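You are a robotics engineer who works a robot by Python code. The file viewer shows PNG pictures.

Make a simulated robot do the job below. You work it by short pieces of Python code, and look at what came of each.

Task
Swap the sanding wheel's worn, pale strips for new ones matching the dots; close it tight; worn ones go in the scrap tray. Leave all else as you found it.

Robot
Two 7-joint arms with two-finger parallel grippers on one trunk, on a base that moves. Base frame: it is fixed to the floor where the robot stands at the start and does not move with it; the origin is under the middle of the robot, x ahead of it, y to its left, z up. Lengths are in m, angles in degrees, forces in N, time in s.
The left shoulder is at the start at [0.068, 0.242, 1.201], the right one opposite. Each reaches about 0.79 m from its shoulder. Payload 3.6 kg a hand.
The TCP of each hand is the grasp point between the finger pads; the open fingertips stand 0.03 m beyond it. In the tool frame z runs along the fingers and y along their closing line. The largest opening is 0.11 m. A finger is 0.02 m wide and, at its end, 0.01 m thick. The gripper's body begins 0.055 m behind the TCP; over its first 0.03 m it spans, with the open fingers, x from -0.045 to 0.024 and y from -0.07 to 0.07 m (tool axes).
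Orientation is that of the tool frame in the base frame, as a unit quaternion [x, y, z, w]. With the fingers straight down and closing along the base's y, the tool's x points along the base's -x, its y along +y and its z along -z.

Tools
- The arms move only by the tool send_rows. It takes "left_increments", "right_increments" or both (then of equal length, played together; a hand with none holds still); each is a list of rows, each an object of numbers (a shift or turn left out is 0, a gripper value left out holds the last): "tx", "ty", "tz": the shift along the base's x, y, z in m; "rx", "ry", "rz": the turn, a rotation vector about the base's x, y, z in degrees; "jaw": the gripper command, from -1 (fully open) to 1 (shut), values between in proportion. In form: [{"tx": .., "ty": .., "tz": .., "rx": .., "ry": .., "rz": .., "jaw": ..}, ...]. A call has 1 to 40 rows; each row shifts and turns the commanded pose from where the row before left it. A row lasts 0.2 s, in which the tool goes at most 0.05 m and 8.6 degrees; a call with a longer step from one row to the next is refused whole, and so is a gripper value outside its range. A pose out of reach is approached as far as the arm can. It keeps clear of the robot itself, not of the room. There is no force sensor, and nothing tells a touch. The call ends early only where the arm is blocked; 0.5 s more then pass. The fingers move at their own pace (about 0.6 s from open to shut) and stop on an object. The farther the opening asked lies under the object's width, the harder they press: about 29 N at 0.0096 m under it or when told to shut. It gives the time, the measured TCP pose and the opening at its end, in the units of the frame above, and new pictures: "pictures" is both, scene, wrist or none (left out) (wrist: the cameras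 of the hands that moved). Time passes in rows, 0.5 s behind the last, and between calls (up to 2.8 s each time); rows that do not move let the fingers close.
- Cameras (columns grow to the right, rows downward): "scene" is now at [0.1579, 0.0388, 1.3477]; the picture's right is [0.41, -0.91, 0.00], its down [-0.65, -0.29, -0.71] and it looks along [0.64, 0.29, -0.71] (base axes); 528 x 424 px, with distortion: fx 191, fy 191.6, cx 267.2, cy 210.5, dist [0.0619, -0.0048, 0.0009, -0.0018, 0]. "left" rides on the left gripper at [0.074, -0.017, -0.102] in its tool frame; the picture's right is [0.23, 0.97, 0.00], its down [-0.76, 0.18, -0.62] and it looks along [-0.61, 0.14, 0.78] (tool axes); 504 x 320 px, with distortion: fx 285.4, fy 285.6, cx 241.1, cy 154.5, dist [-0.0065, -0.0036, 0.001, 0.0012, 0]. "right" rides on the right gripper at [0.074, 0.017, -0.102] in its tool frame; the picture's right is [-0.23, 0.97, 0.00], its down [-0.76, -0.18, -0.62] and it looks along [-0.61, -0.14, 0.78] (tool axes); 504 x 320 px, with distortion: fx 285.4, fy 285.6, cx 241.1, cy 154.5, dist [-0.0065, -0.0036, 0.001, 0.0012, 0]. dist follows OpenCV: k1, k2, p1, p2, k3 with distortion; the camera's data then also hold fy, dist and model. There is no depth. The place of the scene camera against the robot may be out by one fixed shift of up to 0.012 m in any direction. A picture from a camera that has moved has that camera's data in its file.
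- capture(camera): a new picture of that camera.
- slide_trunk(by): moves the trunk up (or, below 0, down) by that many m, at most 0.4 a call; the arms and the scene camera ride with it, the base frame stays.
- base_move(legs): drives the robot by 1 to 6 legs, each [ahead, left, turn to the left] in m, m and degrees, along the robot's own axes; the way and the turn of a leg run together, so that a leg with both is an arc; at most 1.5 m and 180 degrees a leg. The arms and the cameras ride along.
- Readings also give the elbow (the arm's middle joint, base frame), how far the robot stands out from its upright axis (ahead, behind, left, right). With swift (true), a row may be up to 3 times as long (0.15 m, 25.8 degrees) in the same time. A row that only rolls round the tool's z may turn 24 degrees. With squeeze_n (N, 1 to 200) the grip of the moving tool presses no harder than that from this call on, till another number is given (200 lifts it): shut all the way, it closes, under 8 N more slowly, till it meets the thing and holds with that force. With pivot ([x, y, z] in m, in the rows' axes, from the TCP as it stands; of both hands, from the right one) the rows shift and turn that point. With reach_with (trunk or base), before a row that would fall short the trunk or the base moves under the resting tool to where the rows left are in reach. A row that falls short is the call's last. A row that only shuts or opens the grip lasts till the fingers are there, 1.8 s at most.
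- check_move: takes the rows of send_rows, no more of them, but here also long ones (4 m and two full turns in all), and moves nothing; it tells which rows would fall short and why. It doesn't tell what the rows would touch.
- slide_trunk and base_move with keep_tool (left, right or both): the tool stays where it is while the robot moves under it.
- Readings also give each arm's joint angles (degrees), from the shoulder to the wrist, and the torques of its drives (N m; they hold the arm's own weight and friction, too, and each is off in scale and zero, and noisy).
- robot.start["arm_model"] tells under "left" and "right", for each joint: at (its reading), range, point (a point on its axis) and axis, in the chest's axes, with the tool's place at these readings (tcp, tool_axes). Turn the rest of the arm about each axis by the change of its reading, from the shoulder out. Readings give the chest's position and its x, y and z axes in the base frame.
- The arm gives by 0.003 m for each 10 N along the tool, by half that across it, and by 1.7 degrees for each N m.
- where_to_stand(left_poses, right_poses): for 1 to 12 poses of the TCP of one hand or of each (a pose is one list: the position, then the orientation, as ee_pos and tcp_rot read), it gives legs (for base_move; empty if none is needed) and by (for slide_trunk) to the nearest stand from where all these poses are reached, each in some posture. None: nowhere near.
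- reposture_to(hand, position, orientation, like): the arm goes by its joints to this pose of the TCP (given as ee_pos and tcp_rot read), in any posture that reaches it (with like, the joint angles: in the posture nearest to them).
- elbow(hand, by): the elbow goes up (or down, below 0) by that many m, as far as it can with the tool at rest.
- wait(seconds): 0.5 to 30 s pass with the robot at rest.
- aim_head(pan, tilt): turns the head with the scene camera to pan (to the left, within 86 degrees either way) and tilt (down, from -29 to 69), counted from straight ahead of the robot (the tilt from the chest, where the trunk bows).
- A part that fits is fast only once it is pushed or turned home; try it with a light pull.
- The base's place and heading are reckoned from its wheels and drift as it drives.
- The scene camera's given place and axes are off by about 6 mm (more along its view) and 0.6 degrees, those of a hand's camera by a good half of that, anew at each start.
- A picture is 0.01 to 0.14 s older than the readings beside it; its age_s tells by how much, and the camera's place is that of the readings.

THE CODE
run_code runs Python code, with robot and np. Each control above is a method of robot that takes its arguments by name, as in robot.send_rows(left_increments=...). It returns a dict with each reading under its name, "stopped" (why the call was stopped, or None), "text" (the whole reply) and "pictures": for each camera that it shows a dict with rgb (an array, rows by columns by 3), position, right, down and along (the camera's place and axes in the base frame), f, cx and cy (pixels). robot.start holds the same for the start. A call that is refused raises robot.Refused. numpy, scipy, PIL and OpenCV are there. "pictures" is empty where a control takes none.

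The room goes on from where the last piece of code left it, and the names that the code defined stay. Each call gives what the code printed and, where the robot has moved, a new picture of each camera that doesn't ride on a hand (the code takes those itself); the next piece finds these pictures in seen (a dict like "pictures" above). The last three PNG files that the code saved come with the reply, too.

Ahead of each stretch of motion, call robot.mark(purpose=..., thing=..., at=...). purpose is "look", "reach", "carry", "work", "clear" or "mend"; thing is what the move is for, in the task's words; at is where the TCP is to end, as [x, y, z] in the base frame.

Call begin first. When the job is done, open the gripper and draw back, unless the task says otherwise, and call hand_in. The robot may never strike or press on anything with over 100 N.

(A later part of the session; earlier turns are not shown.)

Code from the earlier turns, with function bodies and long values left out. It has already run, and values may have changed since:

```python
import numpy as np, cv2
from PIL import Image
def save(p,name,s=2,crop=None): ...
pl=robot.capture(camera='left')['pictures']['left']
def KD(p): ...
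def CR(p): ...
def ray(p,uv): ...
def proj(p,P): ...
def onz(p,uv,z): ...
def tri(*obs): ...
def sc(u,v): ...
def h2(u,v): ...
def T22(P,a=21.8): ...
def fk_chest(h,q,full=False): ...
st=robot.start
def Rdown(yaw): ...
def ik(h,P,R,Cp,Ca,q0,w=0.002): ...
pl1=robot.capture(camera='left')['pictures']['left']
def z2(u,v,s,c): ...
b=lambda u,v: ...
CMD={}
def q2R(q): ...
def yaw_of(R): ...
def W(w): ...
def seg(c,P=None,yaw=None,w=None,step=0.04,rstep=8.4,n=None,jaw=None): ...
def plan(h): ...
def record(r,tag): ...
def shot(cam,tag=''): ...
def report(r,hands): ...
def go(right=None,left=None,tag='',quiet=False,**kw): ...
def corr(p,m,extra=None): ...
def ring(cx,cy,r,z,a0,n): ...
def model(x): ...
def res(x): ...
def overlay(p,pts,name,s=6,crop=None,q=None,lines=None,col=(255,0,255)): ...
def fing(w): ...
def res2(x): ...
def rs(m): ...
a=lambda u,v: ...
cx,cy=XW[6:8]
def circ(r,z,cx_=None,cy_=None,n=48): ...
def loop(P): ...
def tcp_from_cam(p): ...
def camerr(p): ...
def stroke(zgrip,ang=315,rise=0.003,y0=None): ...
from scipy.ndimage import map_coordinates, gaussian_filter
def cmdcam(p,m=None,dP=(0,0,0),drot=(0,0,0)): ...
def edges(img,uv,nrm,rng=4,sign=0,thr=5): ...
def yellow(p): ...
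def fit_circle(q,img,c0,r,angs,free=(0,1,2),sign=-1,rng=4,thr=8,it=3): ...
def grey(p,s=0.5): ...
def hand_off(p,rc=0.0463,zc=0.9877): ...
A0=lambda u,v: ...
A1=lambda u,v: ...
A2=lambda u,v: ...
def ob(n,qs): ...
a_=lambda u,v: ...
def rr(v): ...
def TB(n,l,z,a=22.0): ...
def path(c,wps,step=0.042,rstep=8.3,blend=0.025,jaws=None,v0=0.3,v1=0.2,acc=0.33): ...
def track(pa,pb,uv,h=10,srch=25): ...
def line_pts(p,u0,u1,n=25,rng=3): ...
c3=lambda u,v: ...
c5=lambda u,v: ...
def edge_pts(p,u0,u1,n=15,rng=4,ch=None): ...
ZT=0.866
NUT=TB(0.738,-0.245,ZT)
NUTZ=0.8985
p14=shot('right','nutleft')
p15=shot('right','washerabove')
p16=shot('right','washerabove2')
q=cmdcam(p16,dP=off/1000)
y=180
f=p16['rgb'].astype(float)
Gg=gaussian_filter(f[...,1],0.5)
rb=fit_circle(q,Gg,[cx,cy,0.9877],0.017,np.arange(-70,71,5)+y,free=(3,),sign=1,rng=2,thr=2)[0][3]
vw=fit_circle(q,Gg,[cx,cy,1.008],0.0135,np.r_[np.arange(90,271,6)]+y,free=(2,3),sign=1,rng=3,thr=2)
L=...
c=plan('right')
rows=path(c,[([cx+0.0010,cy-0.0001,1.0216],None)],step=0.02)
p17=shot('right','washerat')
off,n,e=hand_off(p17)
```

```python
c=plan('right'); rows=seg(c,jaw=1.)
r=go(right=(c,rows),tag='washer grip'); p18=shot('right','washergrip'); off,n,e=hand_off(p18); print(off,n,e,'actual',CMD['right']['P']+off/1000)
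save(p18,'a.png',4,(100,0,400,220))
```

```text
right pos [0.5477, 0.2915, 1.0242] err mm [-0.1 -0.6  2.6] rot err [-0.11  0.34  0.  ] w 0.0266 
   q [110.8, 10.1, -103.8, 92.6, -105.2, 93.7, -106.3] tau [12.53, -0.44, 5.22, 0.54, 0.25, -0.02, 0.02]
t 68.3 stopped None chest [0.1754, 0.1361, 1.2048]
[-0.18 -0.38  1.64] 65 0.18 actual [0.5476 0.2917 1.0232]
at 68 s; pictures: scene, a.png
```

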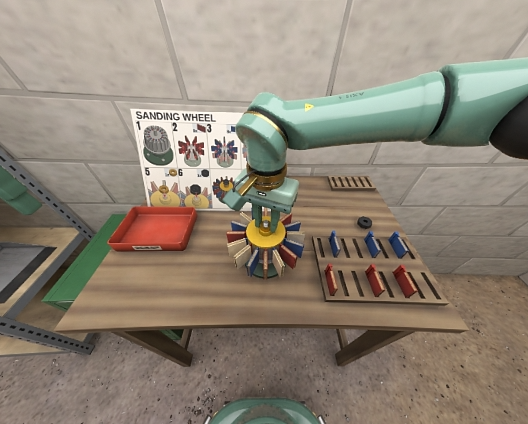

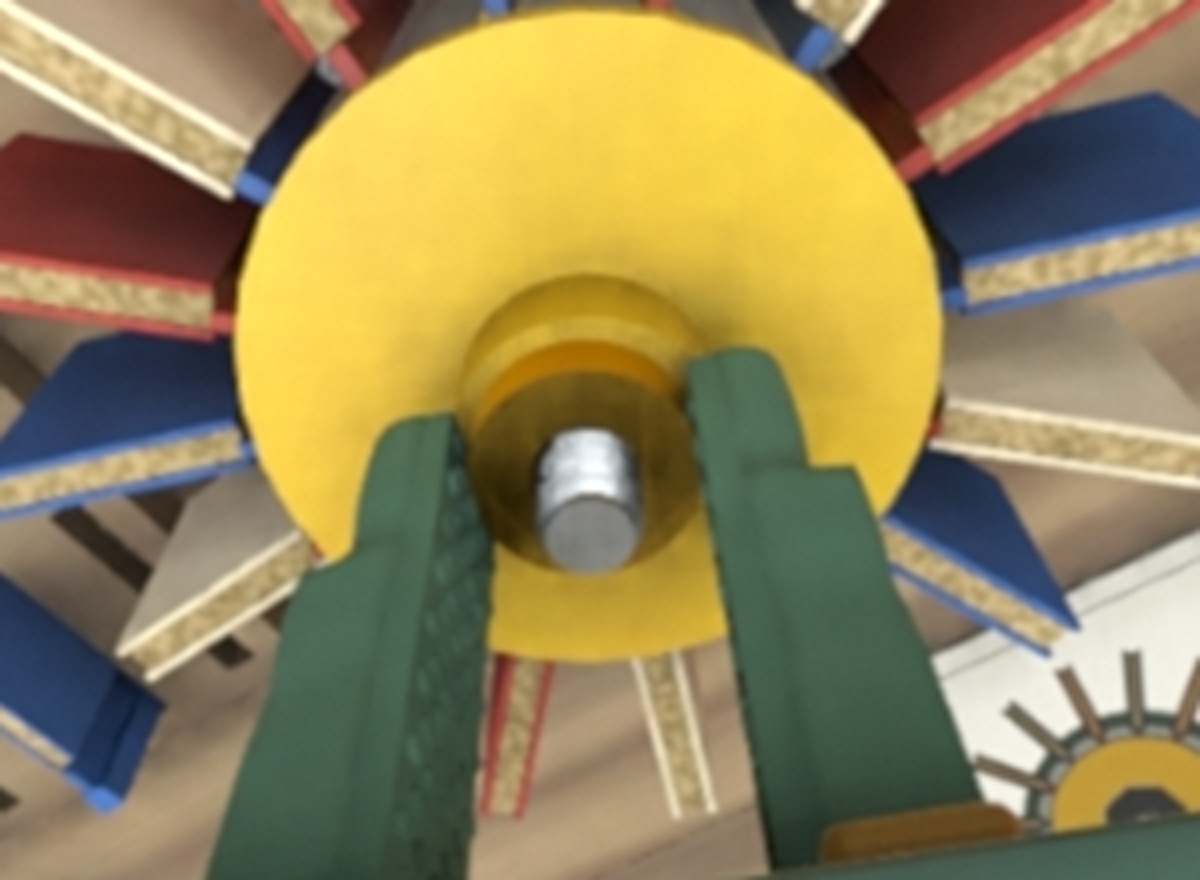

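```python
WSH=TB(0.738,-0.172,ZT)
robot.mark(purpose='carry',thing="sanding wheel's washer",at=list(WSH+[0,0,0.0225]))
c=plan('right'); P=c['P'].copy(); P[:2]=[cx+0.0004,cy+0.0001]
rows=seg(c,P+[0,0,0.008],step=0.005)+seg(c,P+[0,0,0.028],step=0.011)
rows+=path(c,[(P+[0,0,0.048],None),(TB(0.70,-0.09,1.05),None),(WSH+[0,0,0.09],None),(WSH+[0,0,0.028],None)],v0=0.4)+seg(c,WSH+[0,0,0.0212],step=0.004)+seg(c)
r=go(right=(c,rows),tag='washer down'); p19=shot('right','washerdown'); print(camerr(p19))
save(p19,'a.png',3)
```

```text
right pos [0.7472, 0.1174, 0.8907] err mm [-1.5  0.4  3.5] rot err [-0.11  0.    0.11] w 0.0266 
   q [97.1, 31.5, -113.3, 72.7, -105.7, 79.7, -140.6] tau [13.89, -1.76, 3.96, 0.25, 0.03, -0.03, 0.02]
t 72.3 stopped None chest [0.1752, 0.136, 1.2048]
(array([-1.06,  0.32,  2.72]), array([-0.06, -0.  ,  0.09]))
at 72 s; pictures: scene, a.png
```

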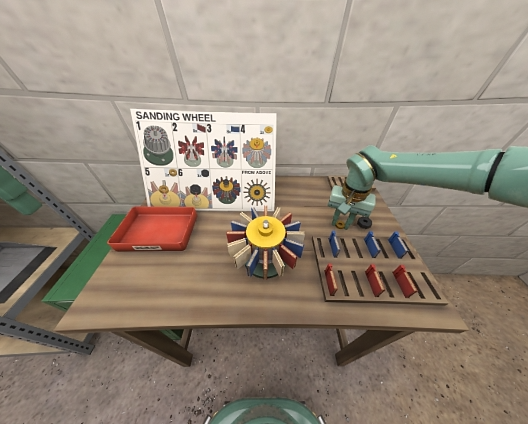

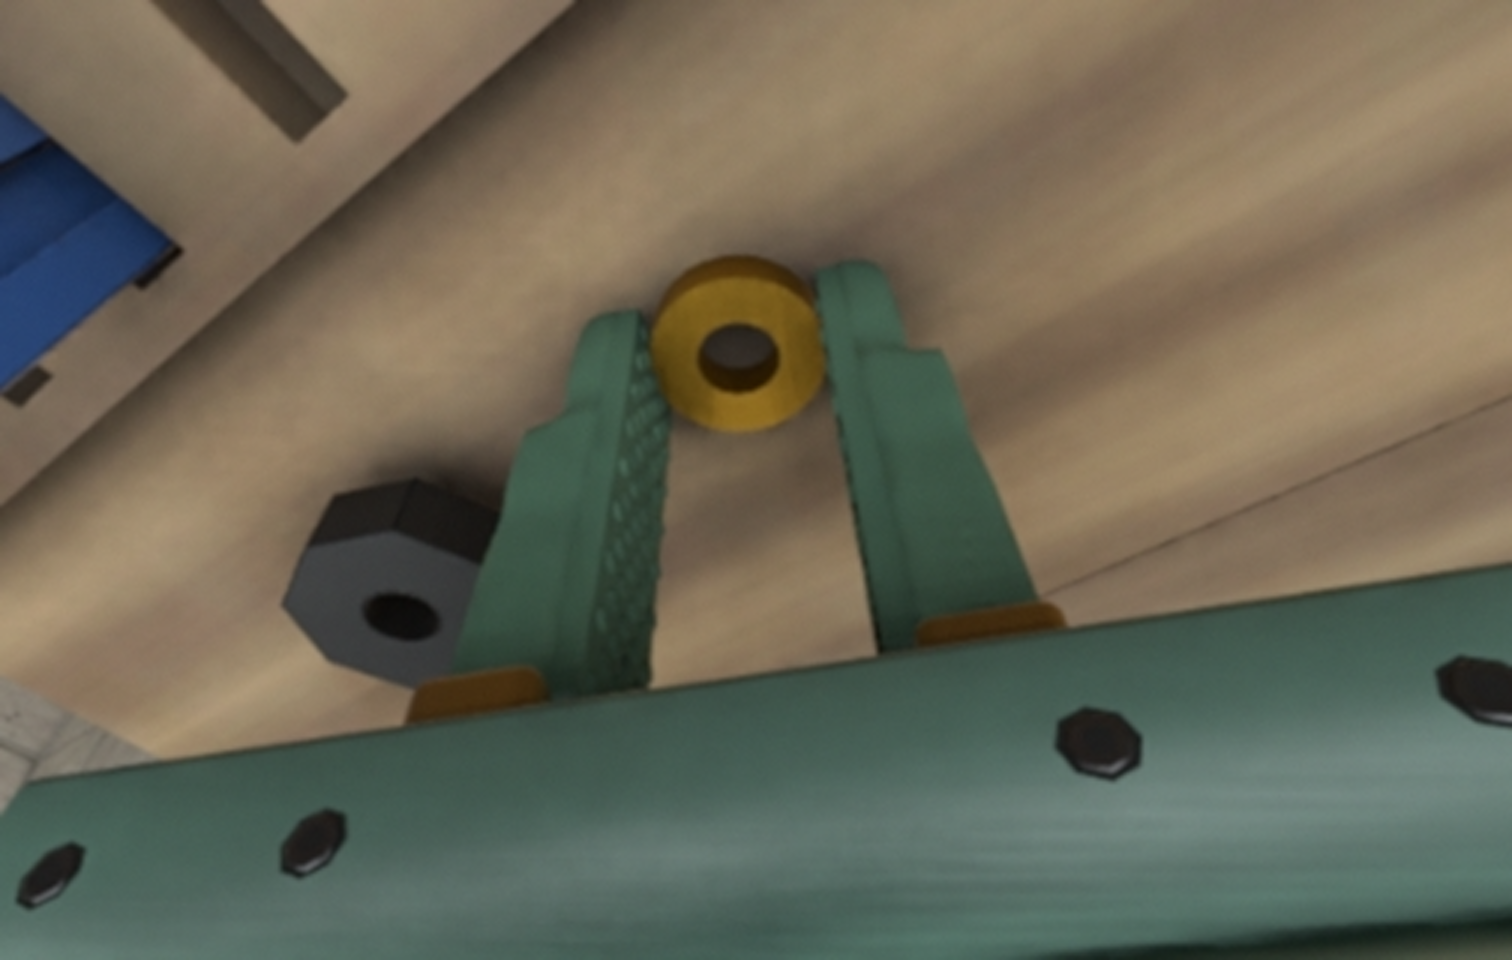

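```python
robot.mark(purpose='clear',thing="sanding wheel's washer",at=list(WSH+[0,0,0.05]))
c=plan('right'); rows=seg(c,w=0.042)+seg(c,[WSH[0],WSH[1],0.915],step=0.015)
r=go(right=(c,rows),tag='washer left',quiet=True); p20=shot('right','washerleft')
robot.mark(purpose='reach',thing="sanding wheel's cover",at=[cx,cy,1.0113])
c=plan('right'); rows=path(c,[([WSH[0],WSH[1],0.99],None),(TB(0.68,-0.06,1.07),None),([cx+0.0006,cy,1.072],None),([cx+0.0006,cy,1.03],None)],blend=0.04,jaws={0.3:0.05},v1=0.3)+seg(c,[cx+0.0006,cy,1.0097],step=0.008)
r=go(right=(c,rows),tag='cover at'); p21=shot('right','coverat'); off,n,e=hand_off(p21); print(off,n,e,'actual',CMD['right']['P']+off/1000)
save(p20,'a.png',2); save(p21,'b.png',4,(100,0,400,220))
```

```text
right pos [0.5459, 0.2928, 1.0123] err mm [-1.5  0.6  2.6] rot err [-0.   -0.11  0.11] w 0.0493 
   q [110.0, 9.8, -104.9, 93.2, -105.6, 91.6, -104.7] tau [12.68, 0.05, 5.34, -0.31, -0.2, -0.06, 0.1]
t 77.0 stopped None chest [0.1753, 0.1362, 1.2047]
[-0.75  0.29  1.38] 66 0.32 actual [0.5467 0.2925 1.0111]
at 77 s; pictures: scene, a.png, b.png
```

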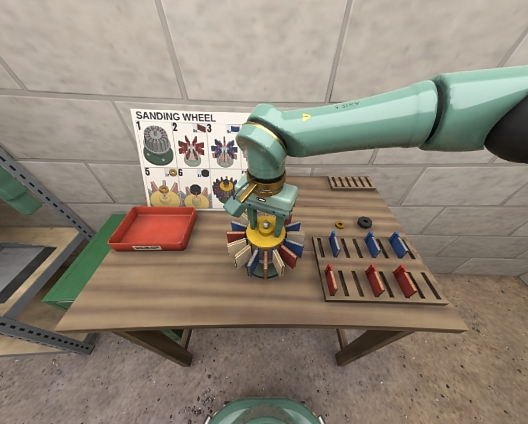

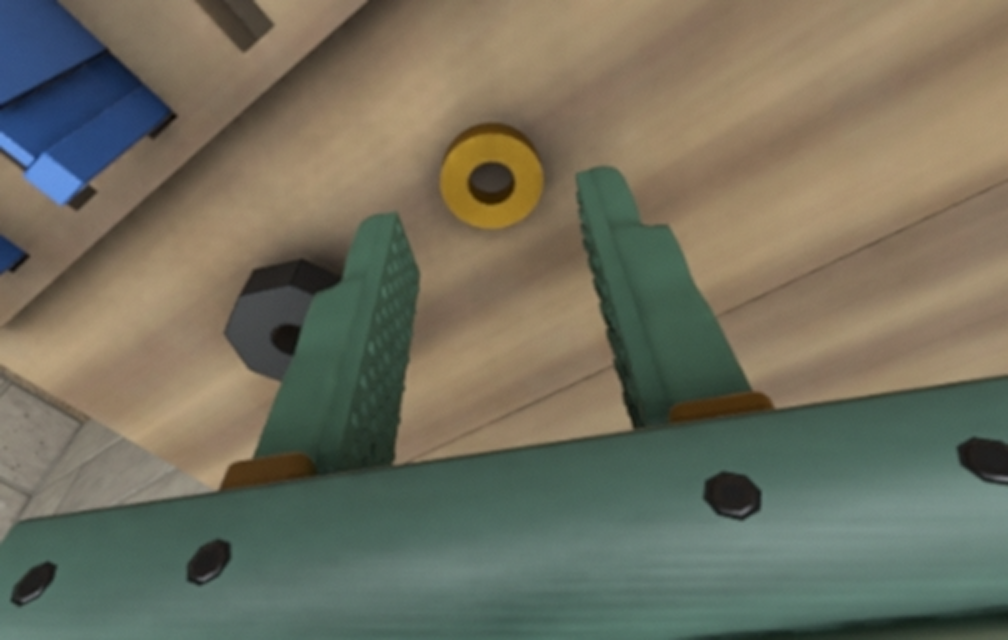

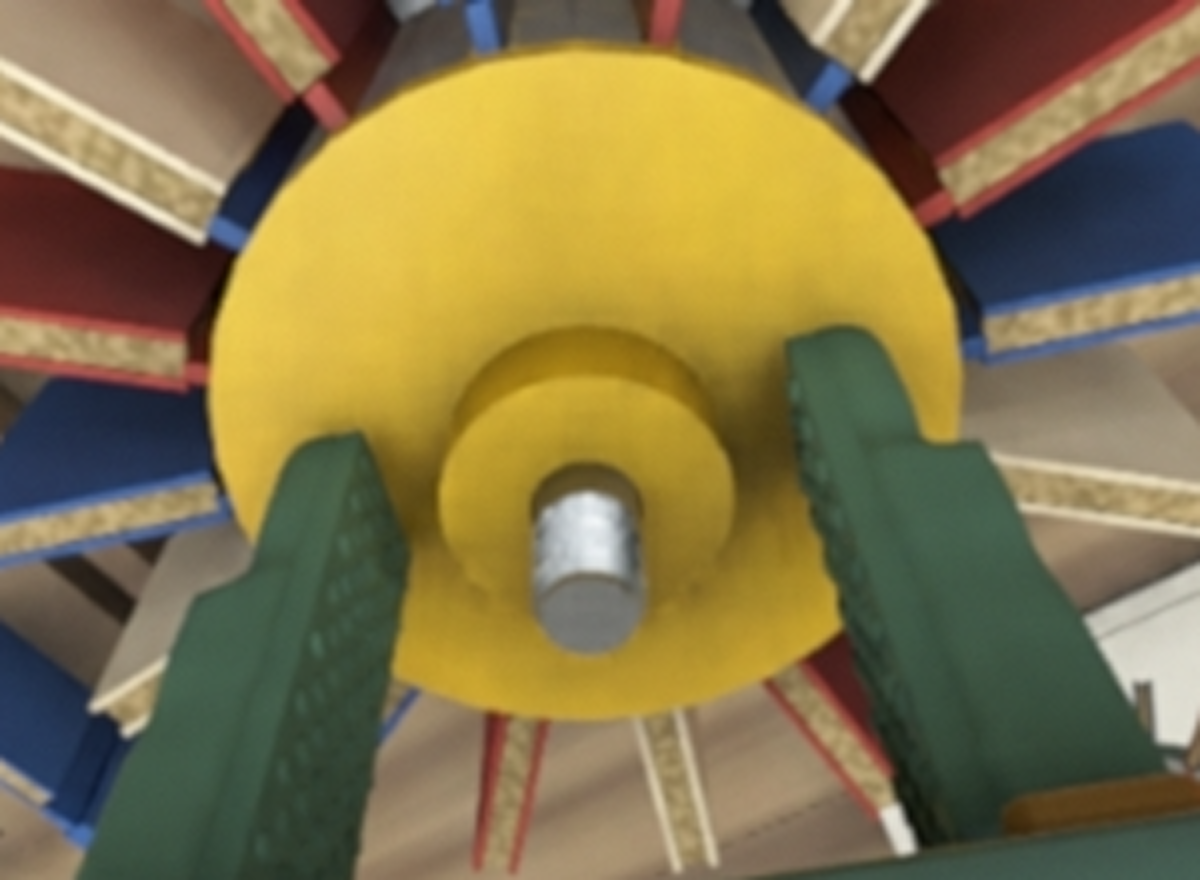

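```python
COV=TB(0.748,-0.085,ZT)
robot.mark(purpose='carry',thing="sanding wheel's cover",at=list(COV+[0,0,0.031]))
c=plan('right'); P=c['P'].copy(); rows=seg(c,jaw=1.)
r=go(right=(c,rows),tag='cover grip'); p22=shot('right','covergrip'); print(hand_off(p22))
c=plan('right'); rows=seg(c,P+[0,0,0.008],step=0.004)+seg(c,P+[0,0,0.062],step=0.011)
r=go(right=(c,rows),tag='cover up'); p23=shot('right','coverup'); s23=shot('scene')
save(p23,'a.png',3); save(s23,'b.png',10,(215,170,325,290))
```

```text
right pos [0.5461, 0.2927, 1.0124] err mm [-1.3  0.5  2.7] rot err [-0.11 -0.11  0.11] w 0.033 
   q [110.0, 9.8, -104.9, 93.1, -105.6, 91.7, -104.7] tau [12.46, 0.45, 5.45, -0.07, 0.06, 0.05, 0.02]
t 77.9 stopped None chest [0.1753, 0.1361, 1.2048]
(array([-1.18,  0.07,  0.91]), 70, 0.27)
right pos [0.5472, 0.2921, 1.0747] err mm [-0.2 -0.1  3. ] rot err [-0.11 -0.11  0.11] w 0.033 
   q [116.2, 10.4, -101.0, 92.0, -102.3, 98.8, -109.6] tau [13.74, 0.89, 5.75, -0.36, -0.08, 0.06, 0.0]
t 79.7 stopped None chest [0.1761, 0.1355, 1.2031]
at 80 s; pictures: scene, a.png, b.png
```

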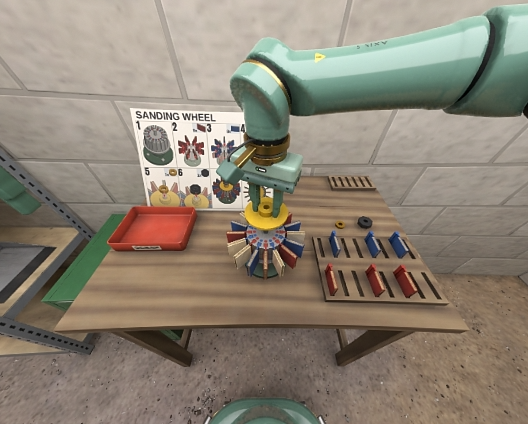

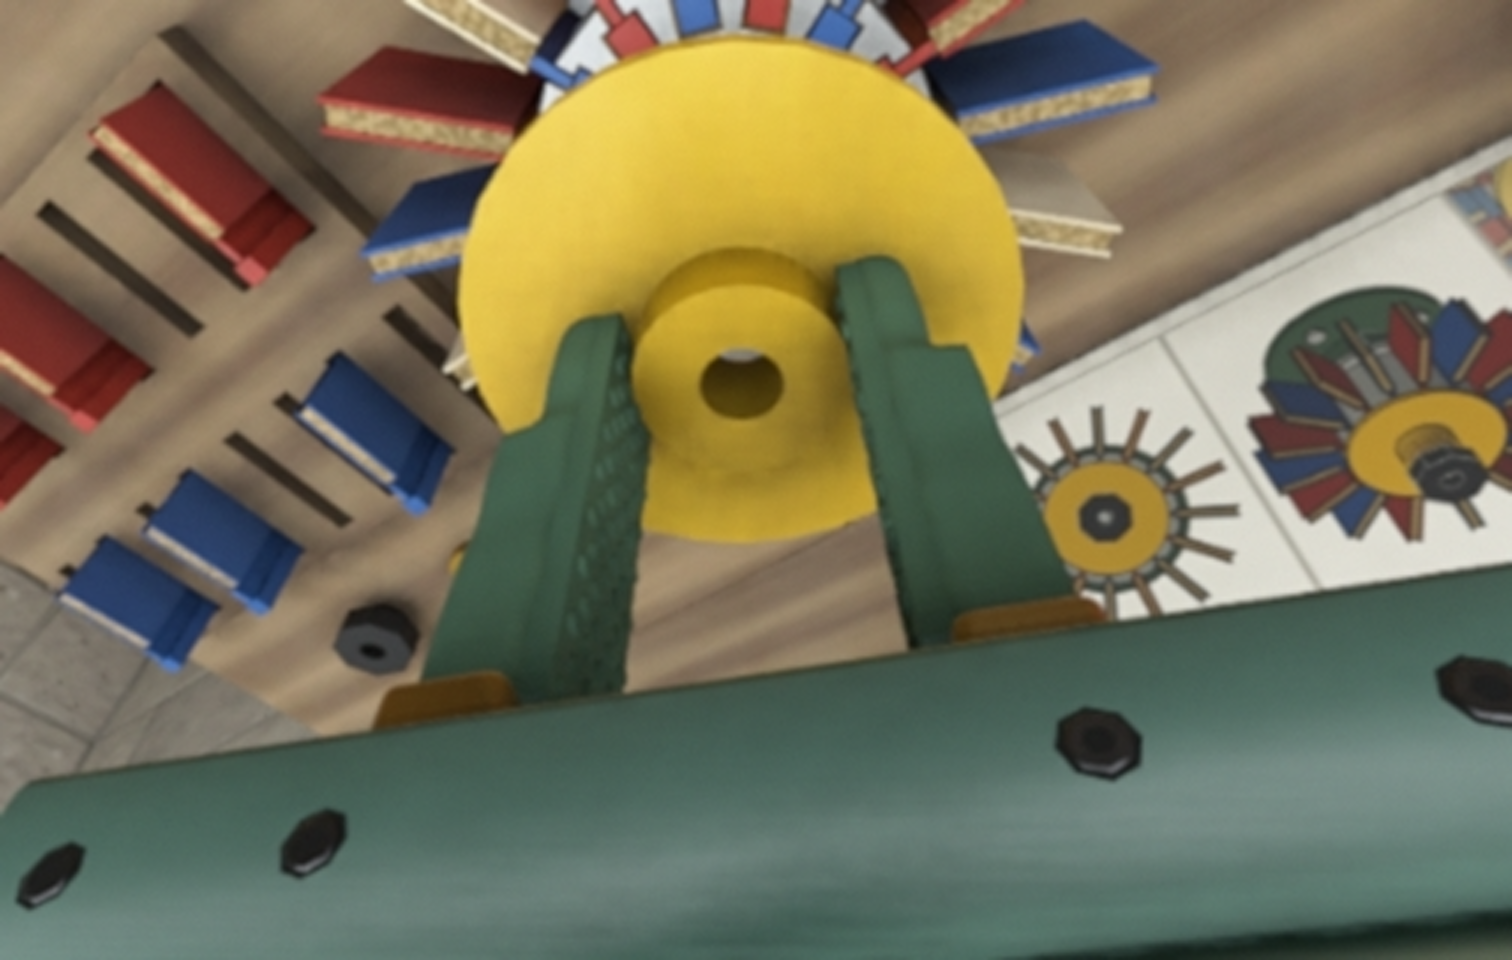

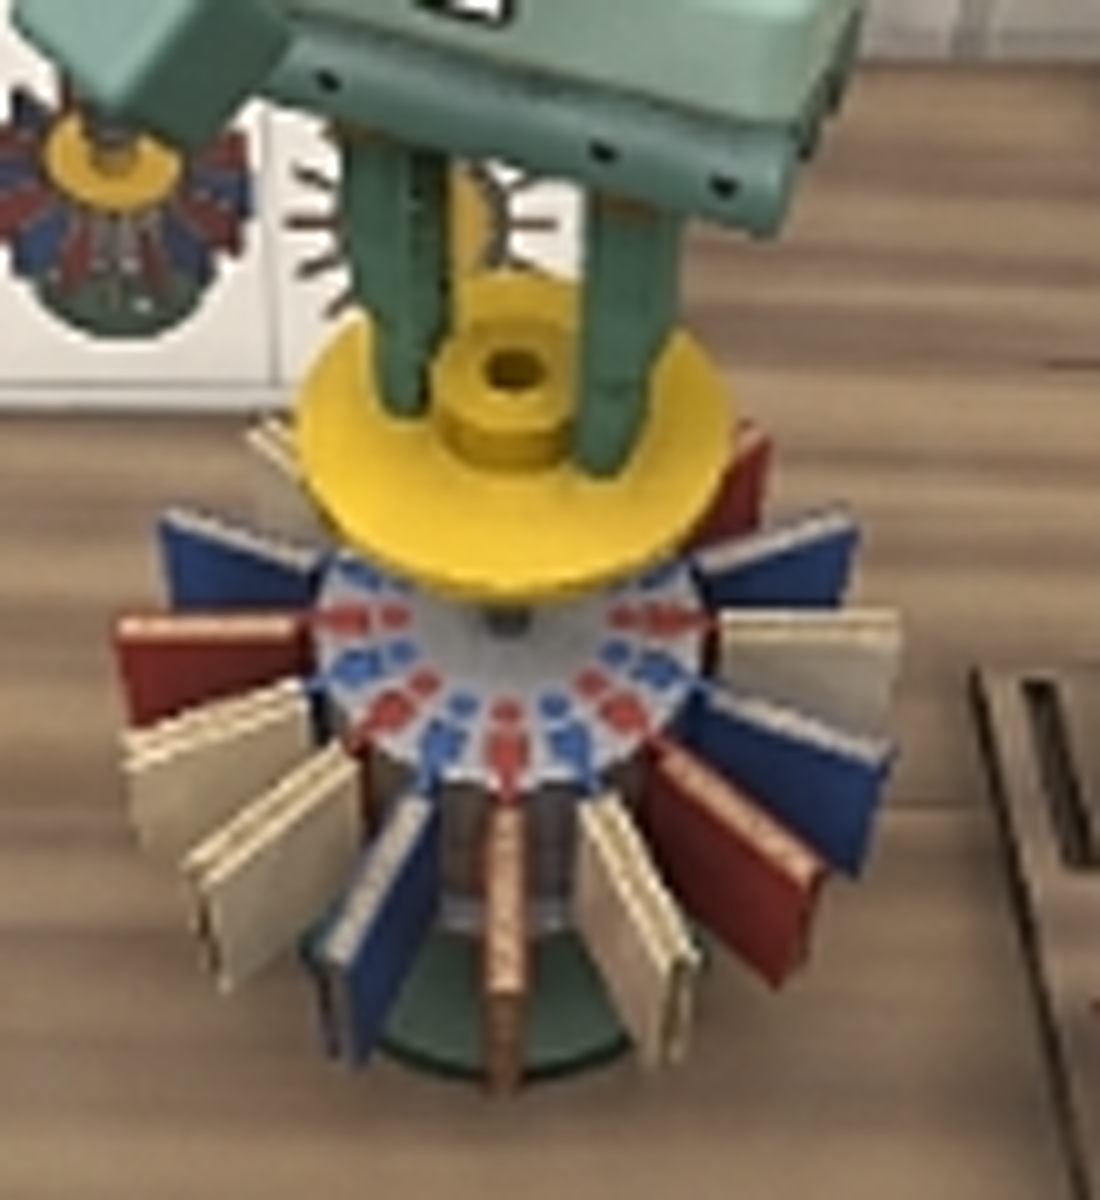

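```python
c=plan('right'); P=c['P'].copy()
rows=path(c,[(TB(0.735,-0.075,1.072),None),(COV+[0,0,0.11],None),(COV+[0,0,0.036],None)],blend=0.04)+seg(c,COV+[0,0,0.0285],step=0.004)+seg(c)
print(robot.check_move(right_increments=rows)['text'])
r=go(right=(c,rows),tag='cover down'); p24=shot('right','coverdown'); s24=shot('scene'); print(camerr(p24))
save(p24,'a.png',2); save(s24,'b.png',10,(215,170,385,290))
```

```text
every row is in reach
right pos [0.7233, 0.2007, 0.8966] err mm [-2.1 -0.7  2.1] rot err [-0.11 -0.11  0.11] w 0.033 
   q [96.5, 19.7, -111.5, 66.8, -105.8, 82.3, -135.6] tau [16.06, -1.61, 4.91, -0.29, -0.06, 0.0, 0.05]
t 82.7 stopped None chest [0.1763, 0.1353, 1.2031]
(array([ 0.35, -1.62,  1.92]), array([ 0.05, -0.1 ,  0.15]))
at 83 s; pictures: scene, a.png, b.png
```

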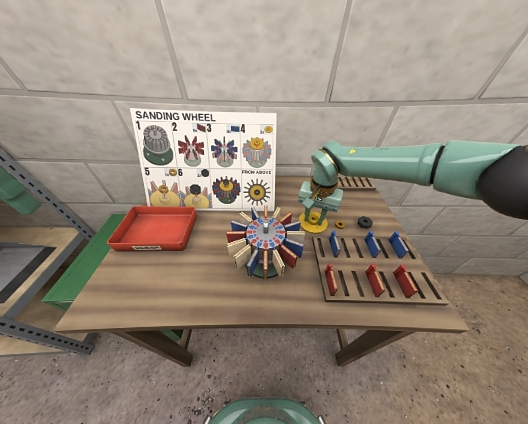

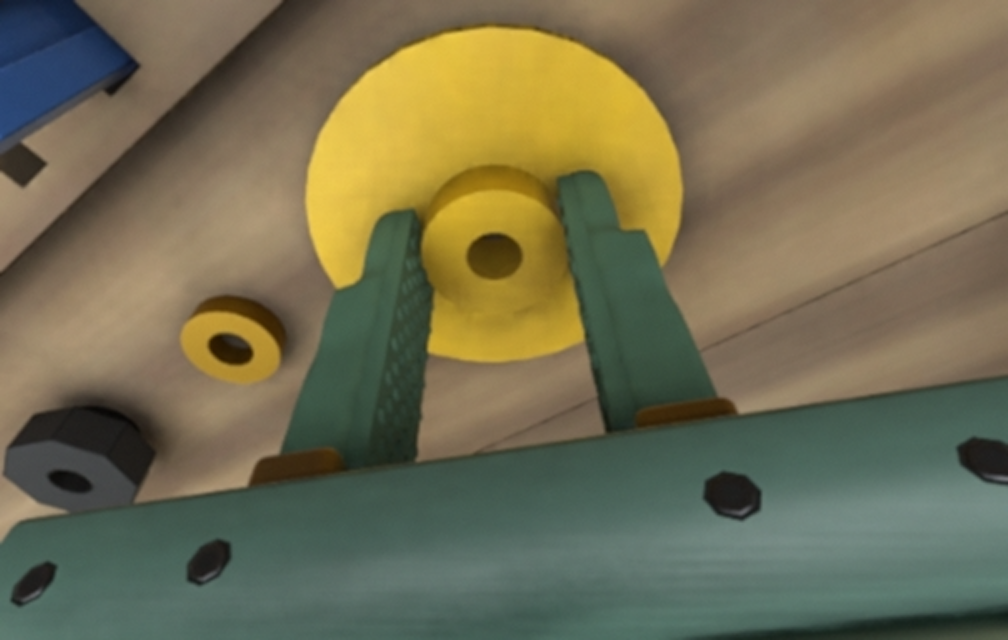

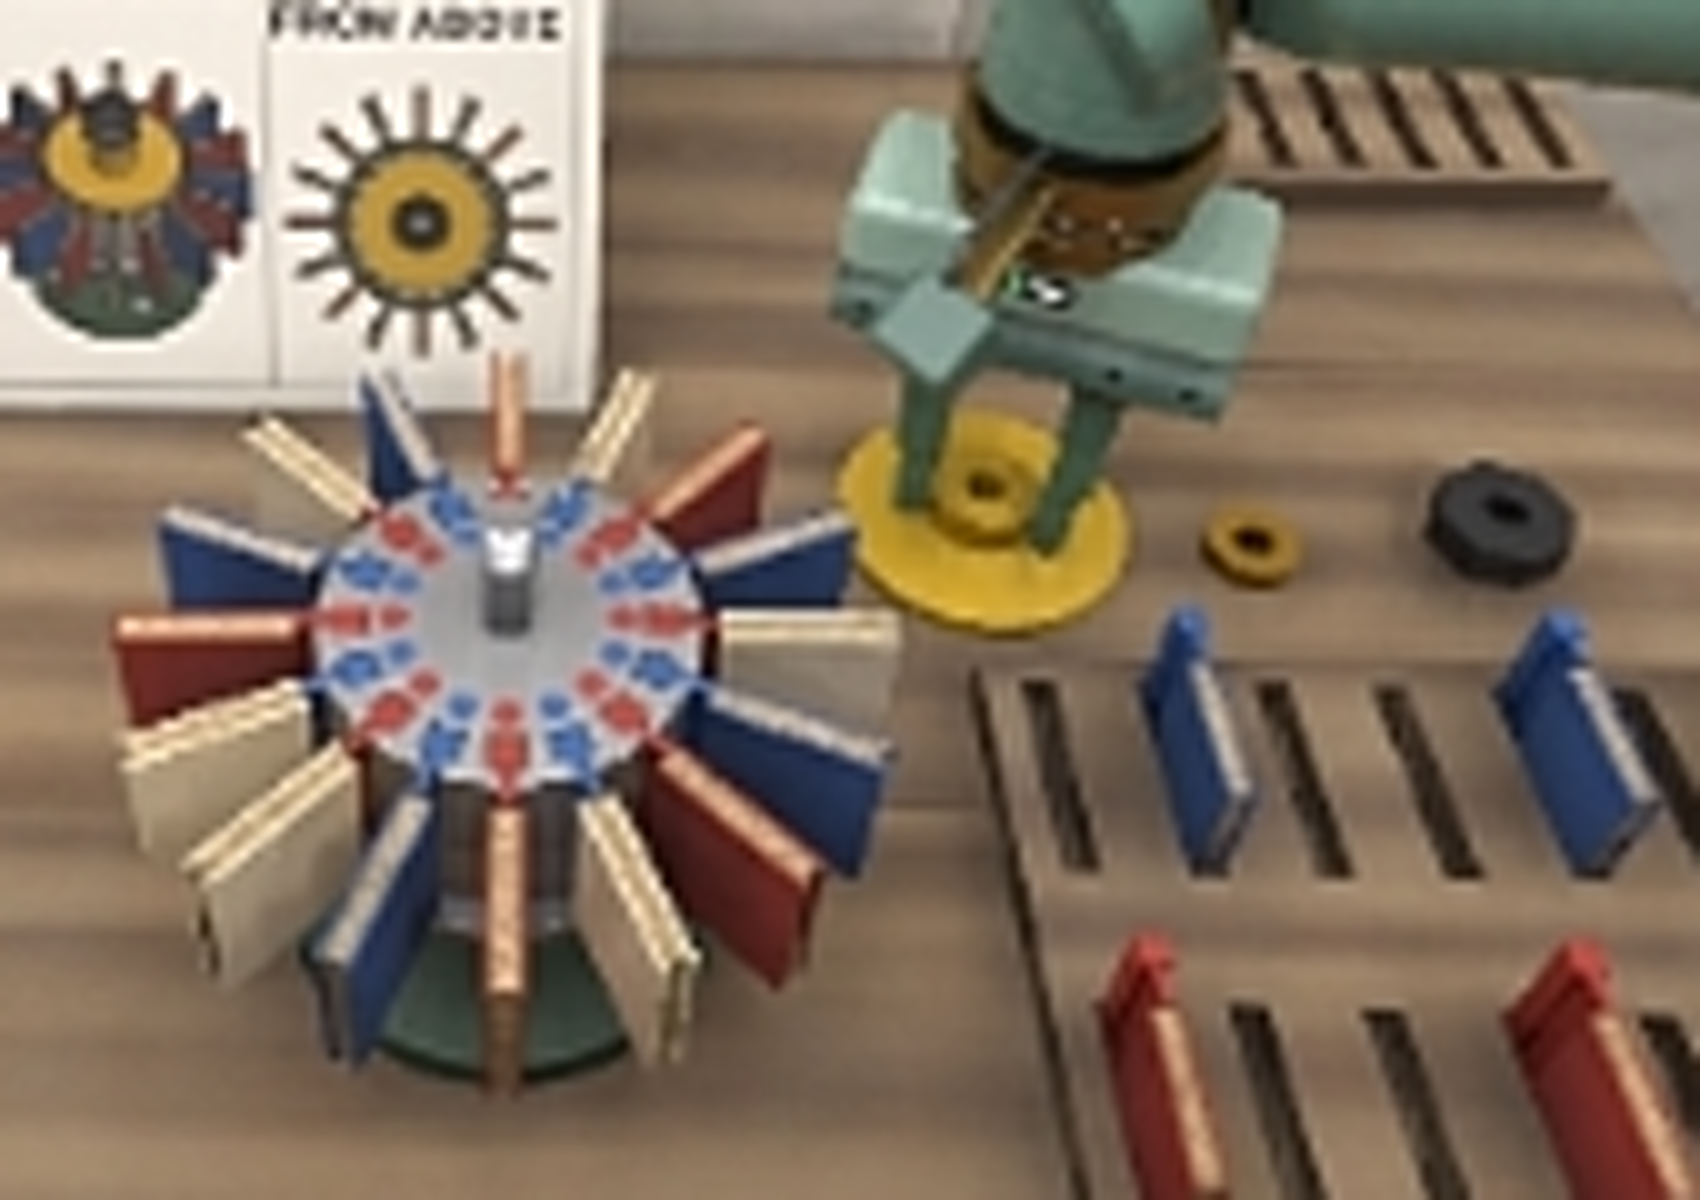

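```python
c=plan('right'); rows=seg(c,COV+[0,0,0.026],step=0.003)+seg(c)
r=go(right=(c,rows),tag='cover down2'); p25=shot('right','coverdown2'); print(camerr(p25))
robot.mark(purpose='clear',thing="sanding wheel's cover",at=list(COV+[0,0,0.06]))
c=plan('right'); rows=seg(c,w=0.048)+seg(c,[COV[0],COV[1],0.925],step=0.017)
r=go(right=(c,rows),tag='cover left',quiet=True); p26=shot('right','coverleft')
AZ0=-0.5
def SP(k,r_,z): a_=np.radians(AZ0+22.5*k); return np.array([cx+r_*np.cos(a_),cy+r_*np.sin(a_),z])
c=plan('right'); rows=path(c,[([COV[0],COV[1],1.0],None),(TB(0.6316,-0.296,1.0),22.0)],blend=0.04,jaws={0.3:0.022})
cl=plan('left'); rowsl=path(cl,[(SP(10,0.074,1.09)+[-0.04,0.1,0.02],220),(SP(10,0.074,1.075),224.5)],step=0.02,blend=0.06)
print(len(rows),len(rowsl),robot.check_move(right_increments=rows)['text'],robot.check_move(left_increments=rowsl)['text'])
save(p26,'a.png',2)
```

```text
right pos [0.7253, 0.2017, 0.8954] err mm [-0.1  0.3  3.4] rot err [-0.11 -0.11  0.11] w 0.033 
   q [96.3, 19.5, -111.4, 66.3, -105.7, 82.2, -135.9] tau [14.97, -1.54, 3.98, -0.35, -0.06, -0.1, -0.03]
t 83.2 stopped None chest [0.1761, 0.1353, 1.2031]
(array([-0.4 , -0.32,  2.38]), array([ 0.05, -0.08,  0.14]))
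23 24 every row is in reach every row is in reach
at 85 s; pictures: scene, a.png
```

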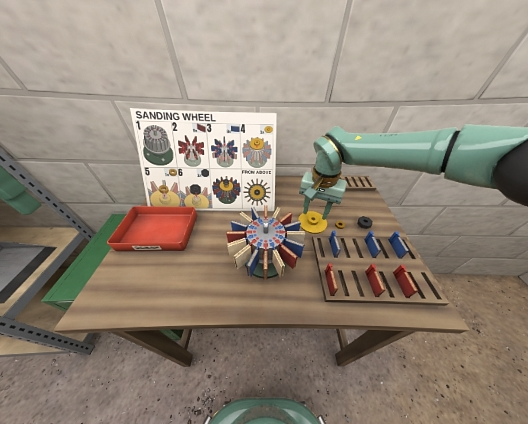

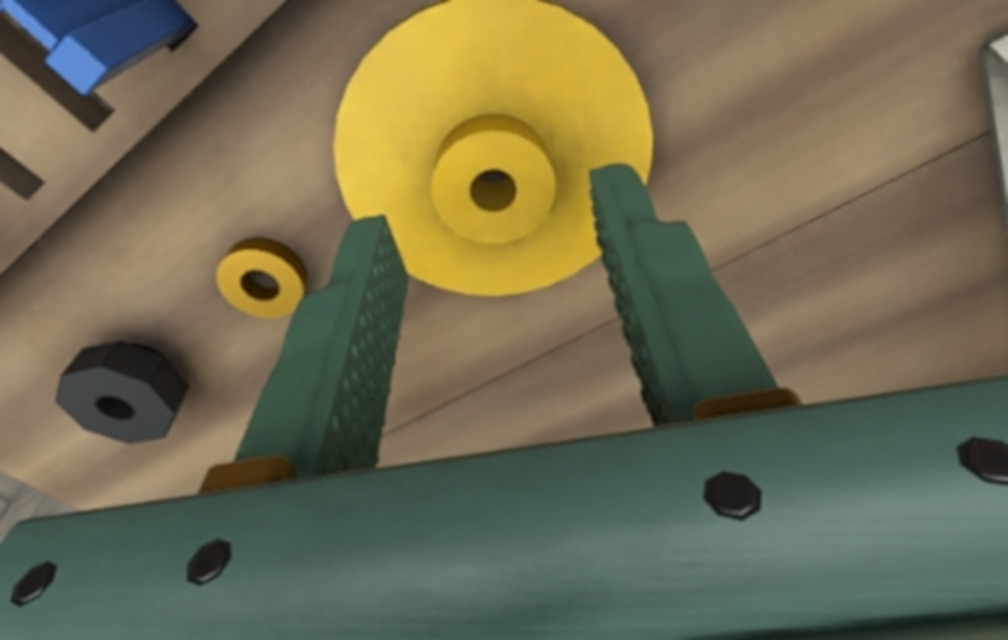

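```python
rowsl[8]['jaw']=W(0.017); cl['jaw']=W(0.017)
robot.mark(purpose='reach',thing='worn strip (left hand); right hand goes on to the new strips',at=list(SP(10,0.074,1.075)))
r=go(right=(c,rows),left=(cl,rowsl),tag='L above k10'); l1=shot('left','Lk10'); p27=shot('right','b3above'); s27=shot('scene')
save(l1,'a.png',3); save(p27,'b.png',3)
```

```text
right pos [0.6947, -0.039, 1.0014] err mm [-1.8 -1.2  1.4] rot err [ 0.04 -0.22 -0.1 ] w 0.022 
   q [107.6, 65.6, -103.8, 105.2, -118.9, 101.4, 7.8] tau [10.6, -2.94, 5.67, 0.13, -0.06, 0.0, -0.06]
left pos [0.4947, 0.2398, 1.0749] err mm [ 0.7 -0.5 -0.1] rot err [0.06 0.15 0.06] w 0.0174 
   q [108.5, 9.7, -88.9, 103.8, 136.7, -110.0, 152.2] tau [11.89, 0.92, 10.4, -0.86, -0.14, 0.07, 0.01]
t 89.8 stopped None chest [0.1763, 0.1353, 1.2024]
at 90 s; pictures: scene, a.png, b.png
```

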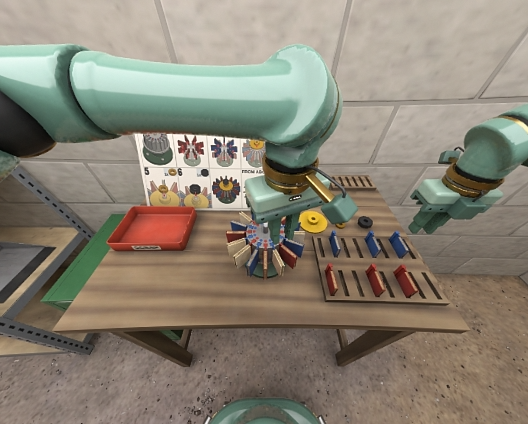

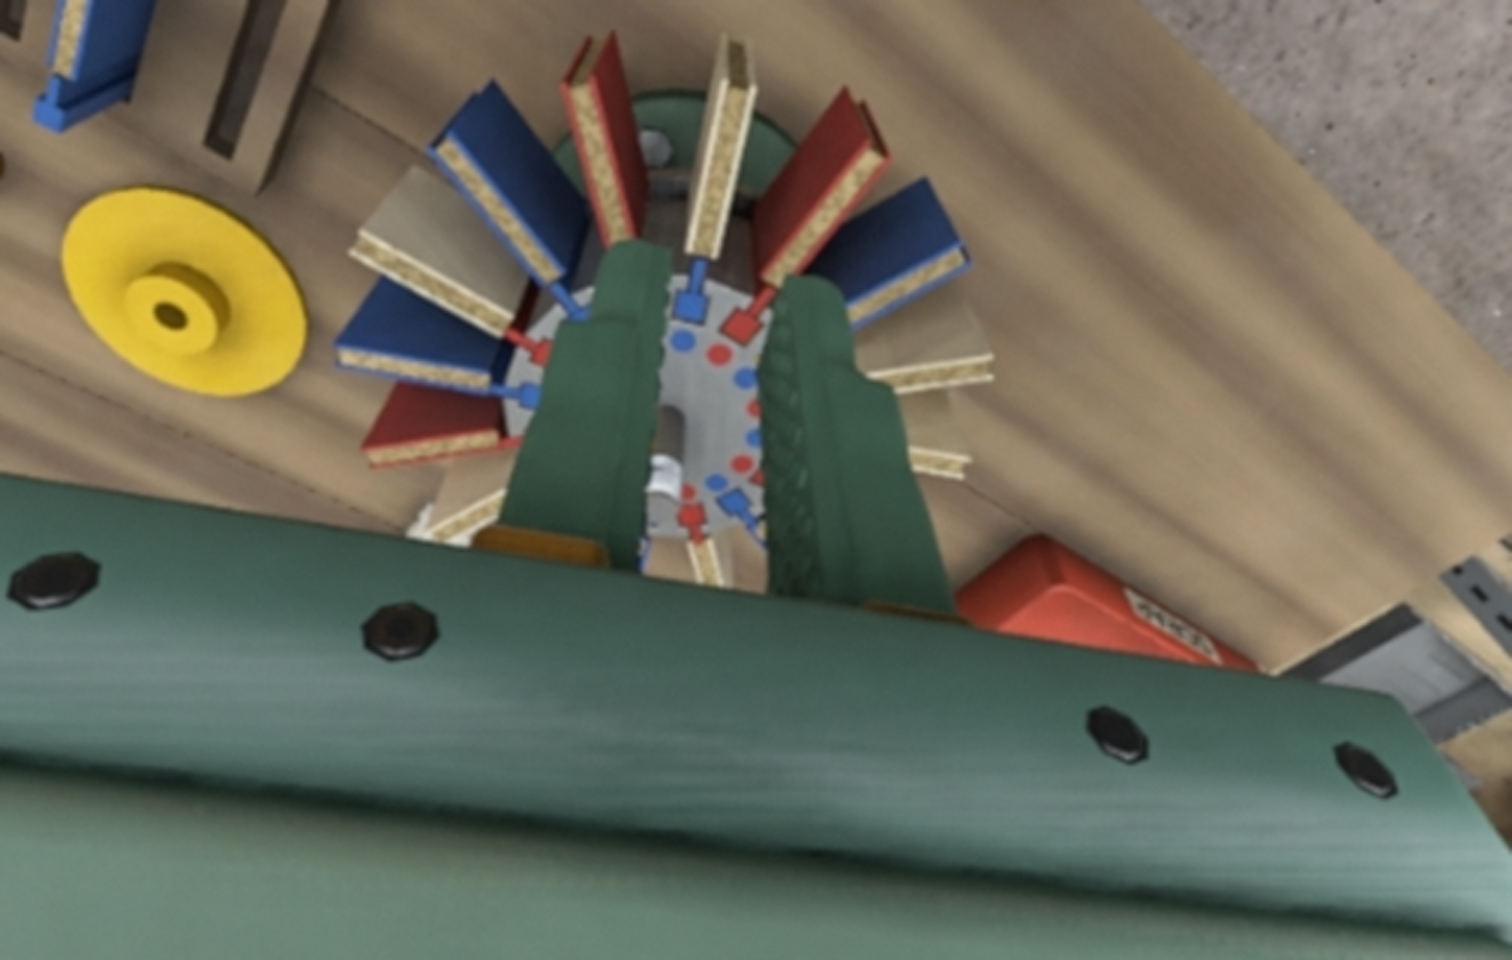

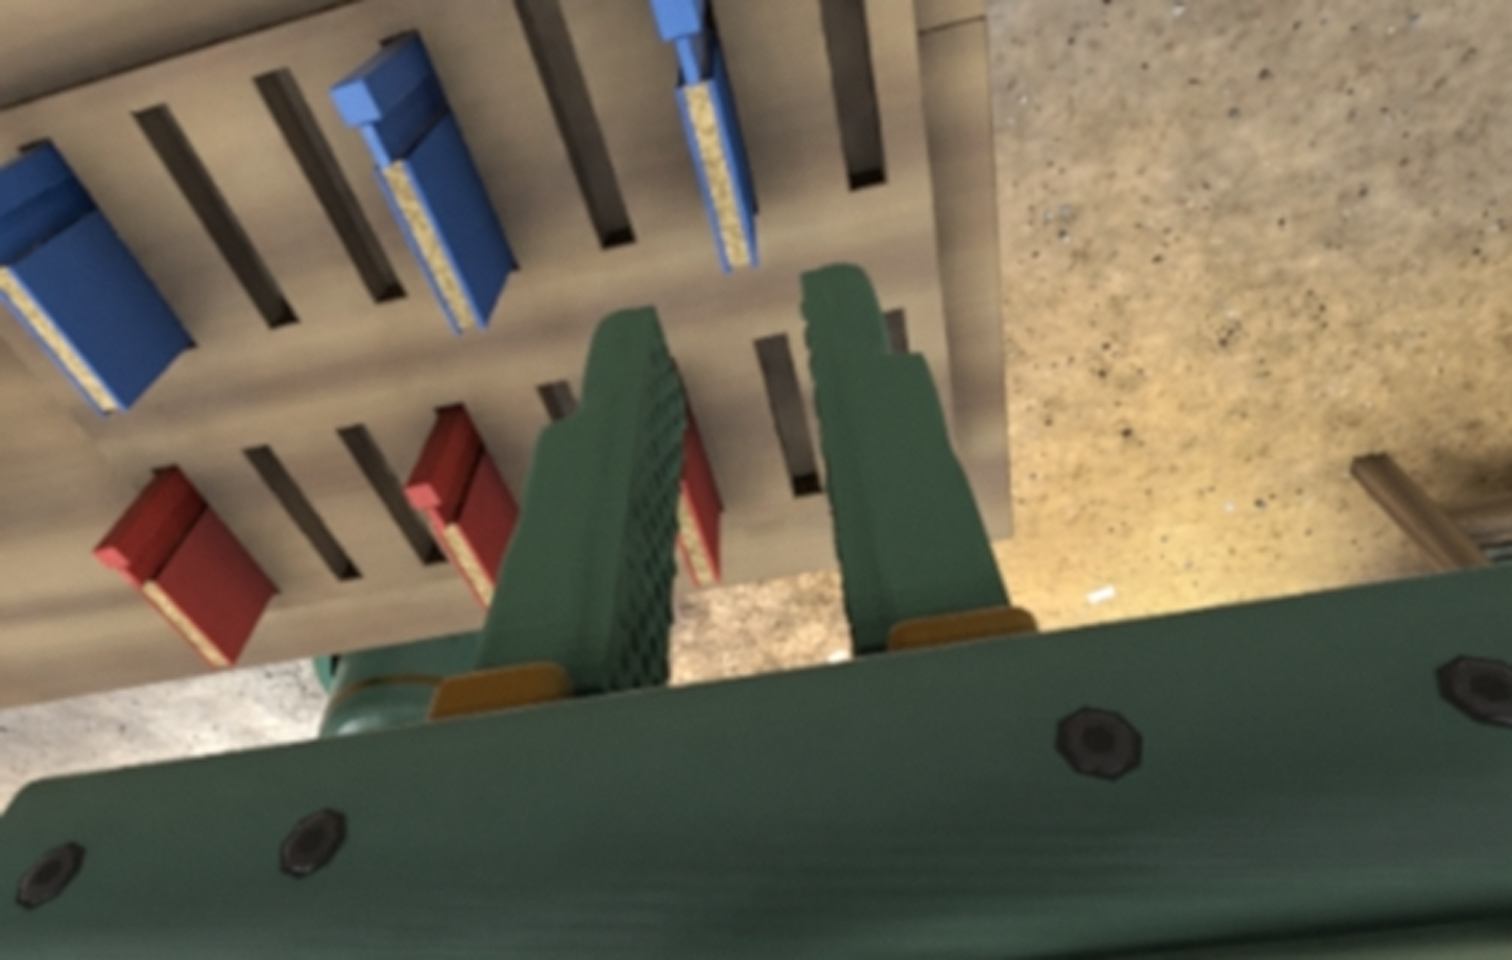

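```python
save(l1,'a.png',7,(105,0,340,200))
ims=[overlay(pl1,None,None,12,(95,45,155,115)),overlay(pl1,None,None,12,(320,95,380,165))]
Image.fromarray(np.hstack(ims)).save('b.png')
c=CMD['left']; print(c['R'].T@(l1['position']-c['P']),c['R'].T@l1['right'],c['R'].T@l1['along'])
for p,P,R in ((pl,np.array(st['left_ee_pos']),q2R(st['left_tcp_rot'])),(pl1,np.array([0.3275,0.624,1.153]),Rdown(202.3))): print(R.T@(p['position']-P),R.T@p['right'],R.T@p['along'])
```

```text
[ 0.0752 -0.0196 -0.1027] [ 0.2295  0.9733 -0.0033] [-0.6043  0.1451  0.7834]
[ 0.0726 -0.0178 -0.1033] [0.2272 0.9738 0.0011] [-0.6068  0.1406  0.7822]
[ 0.072  -0.0194 -0.1024] [ 0.2269  0.9738 -0.0008] [-0.6061  0.1419  0.7826]
at 90 s; pictures: a.png, b.png
```

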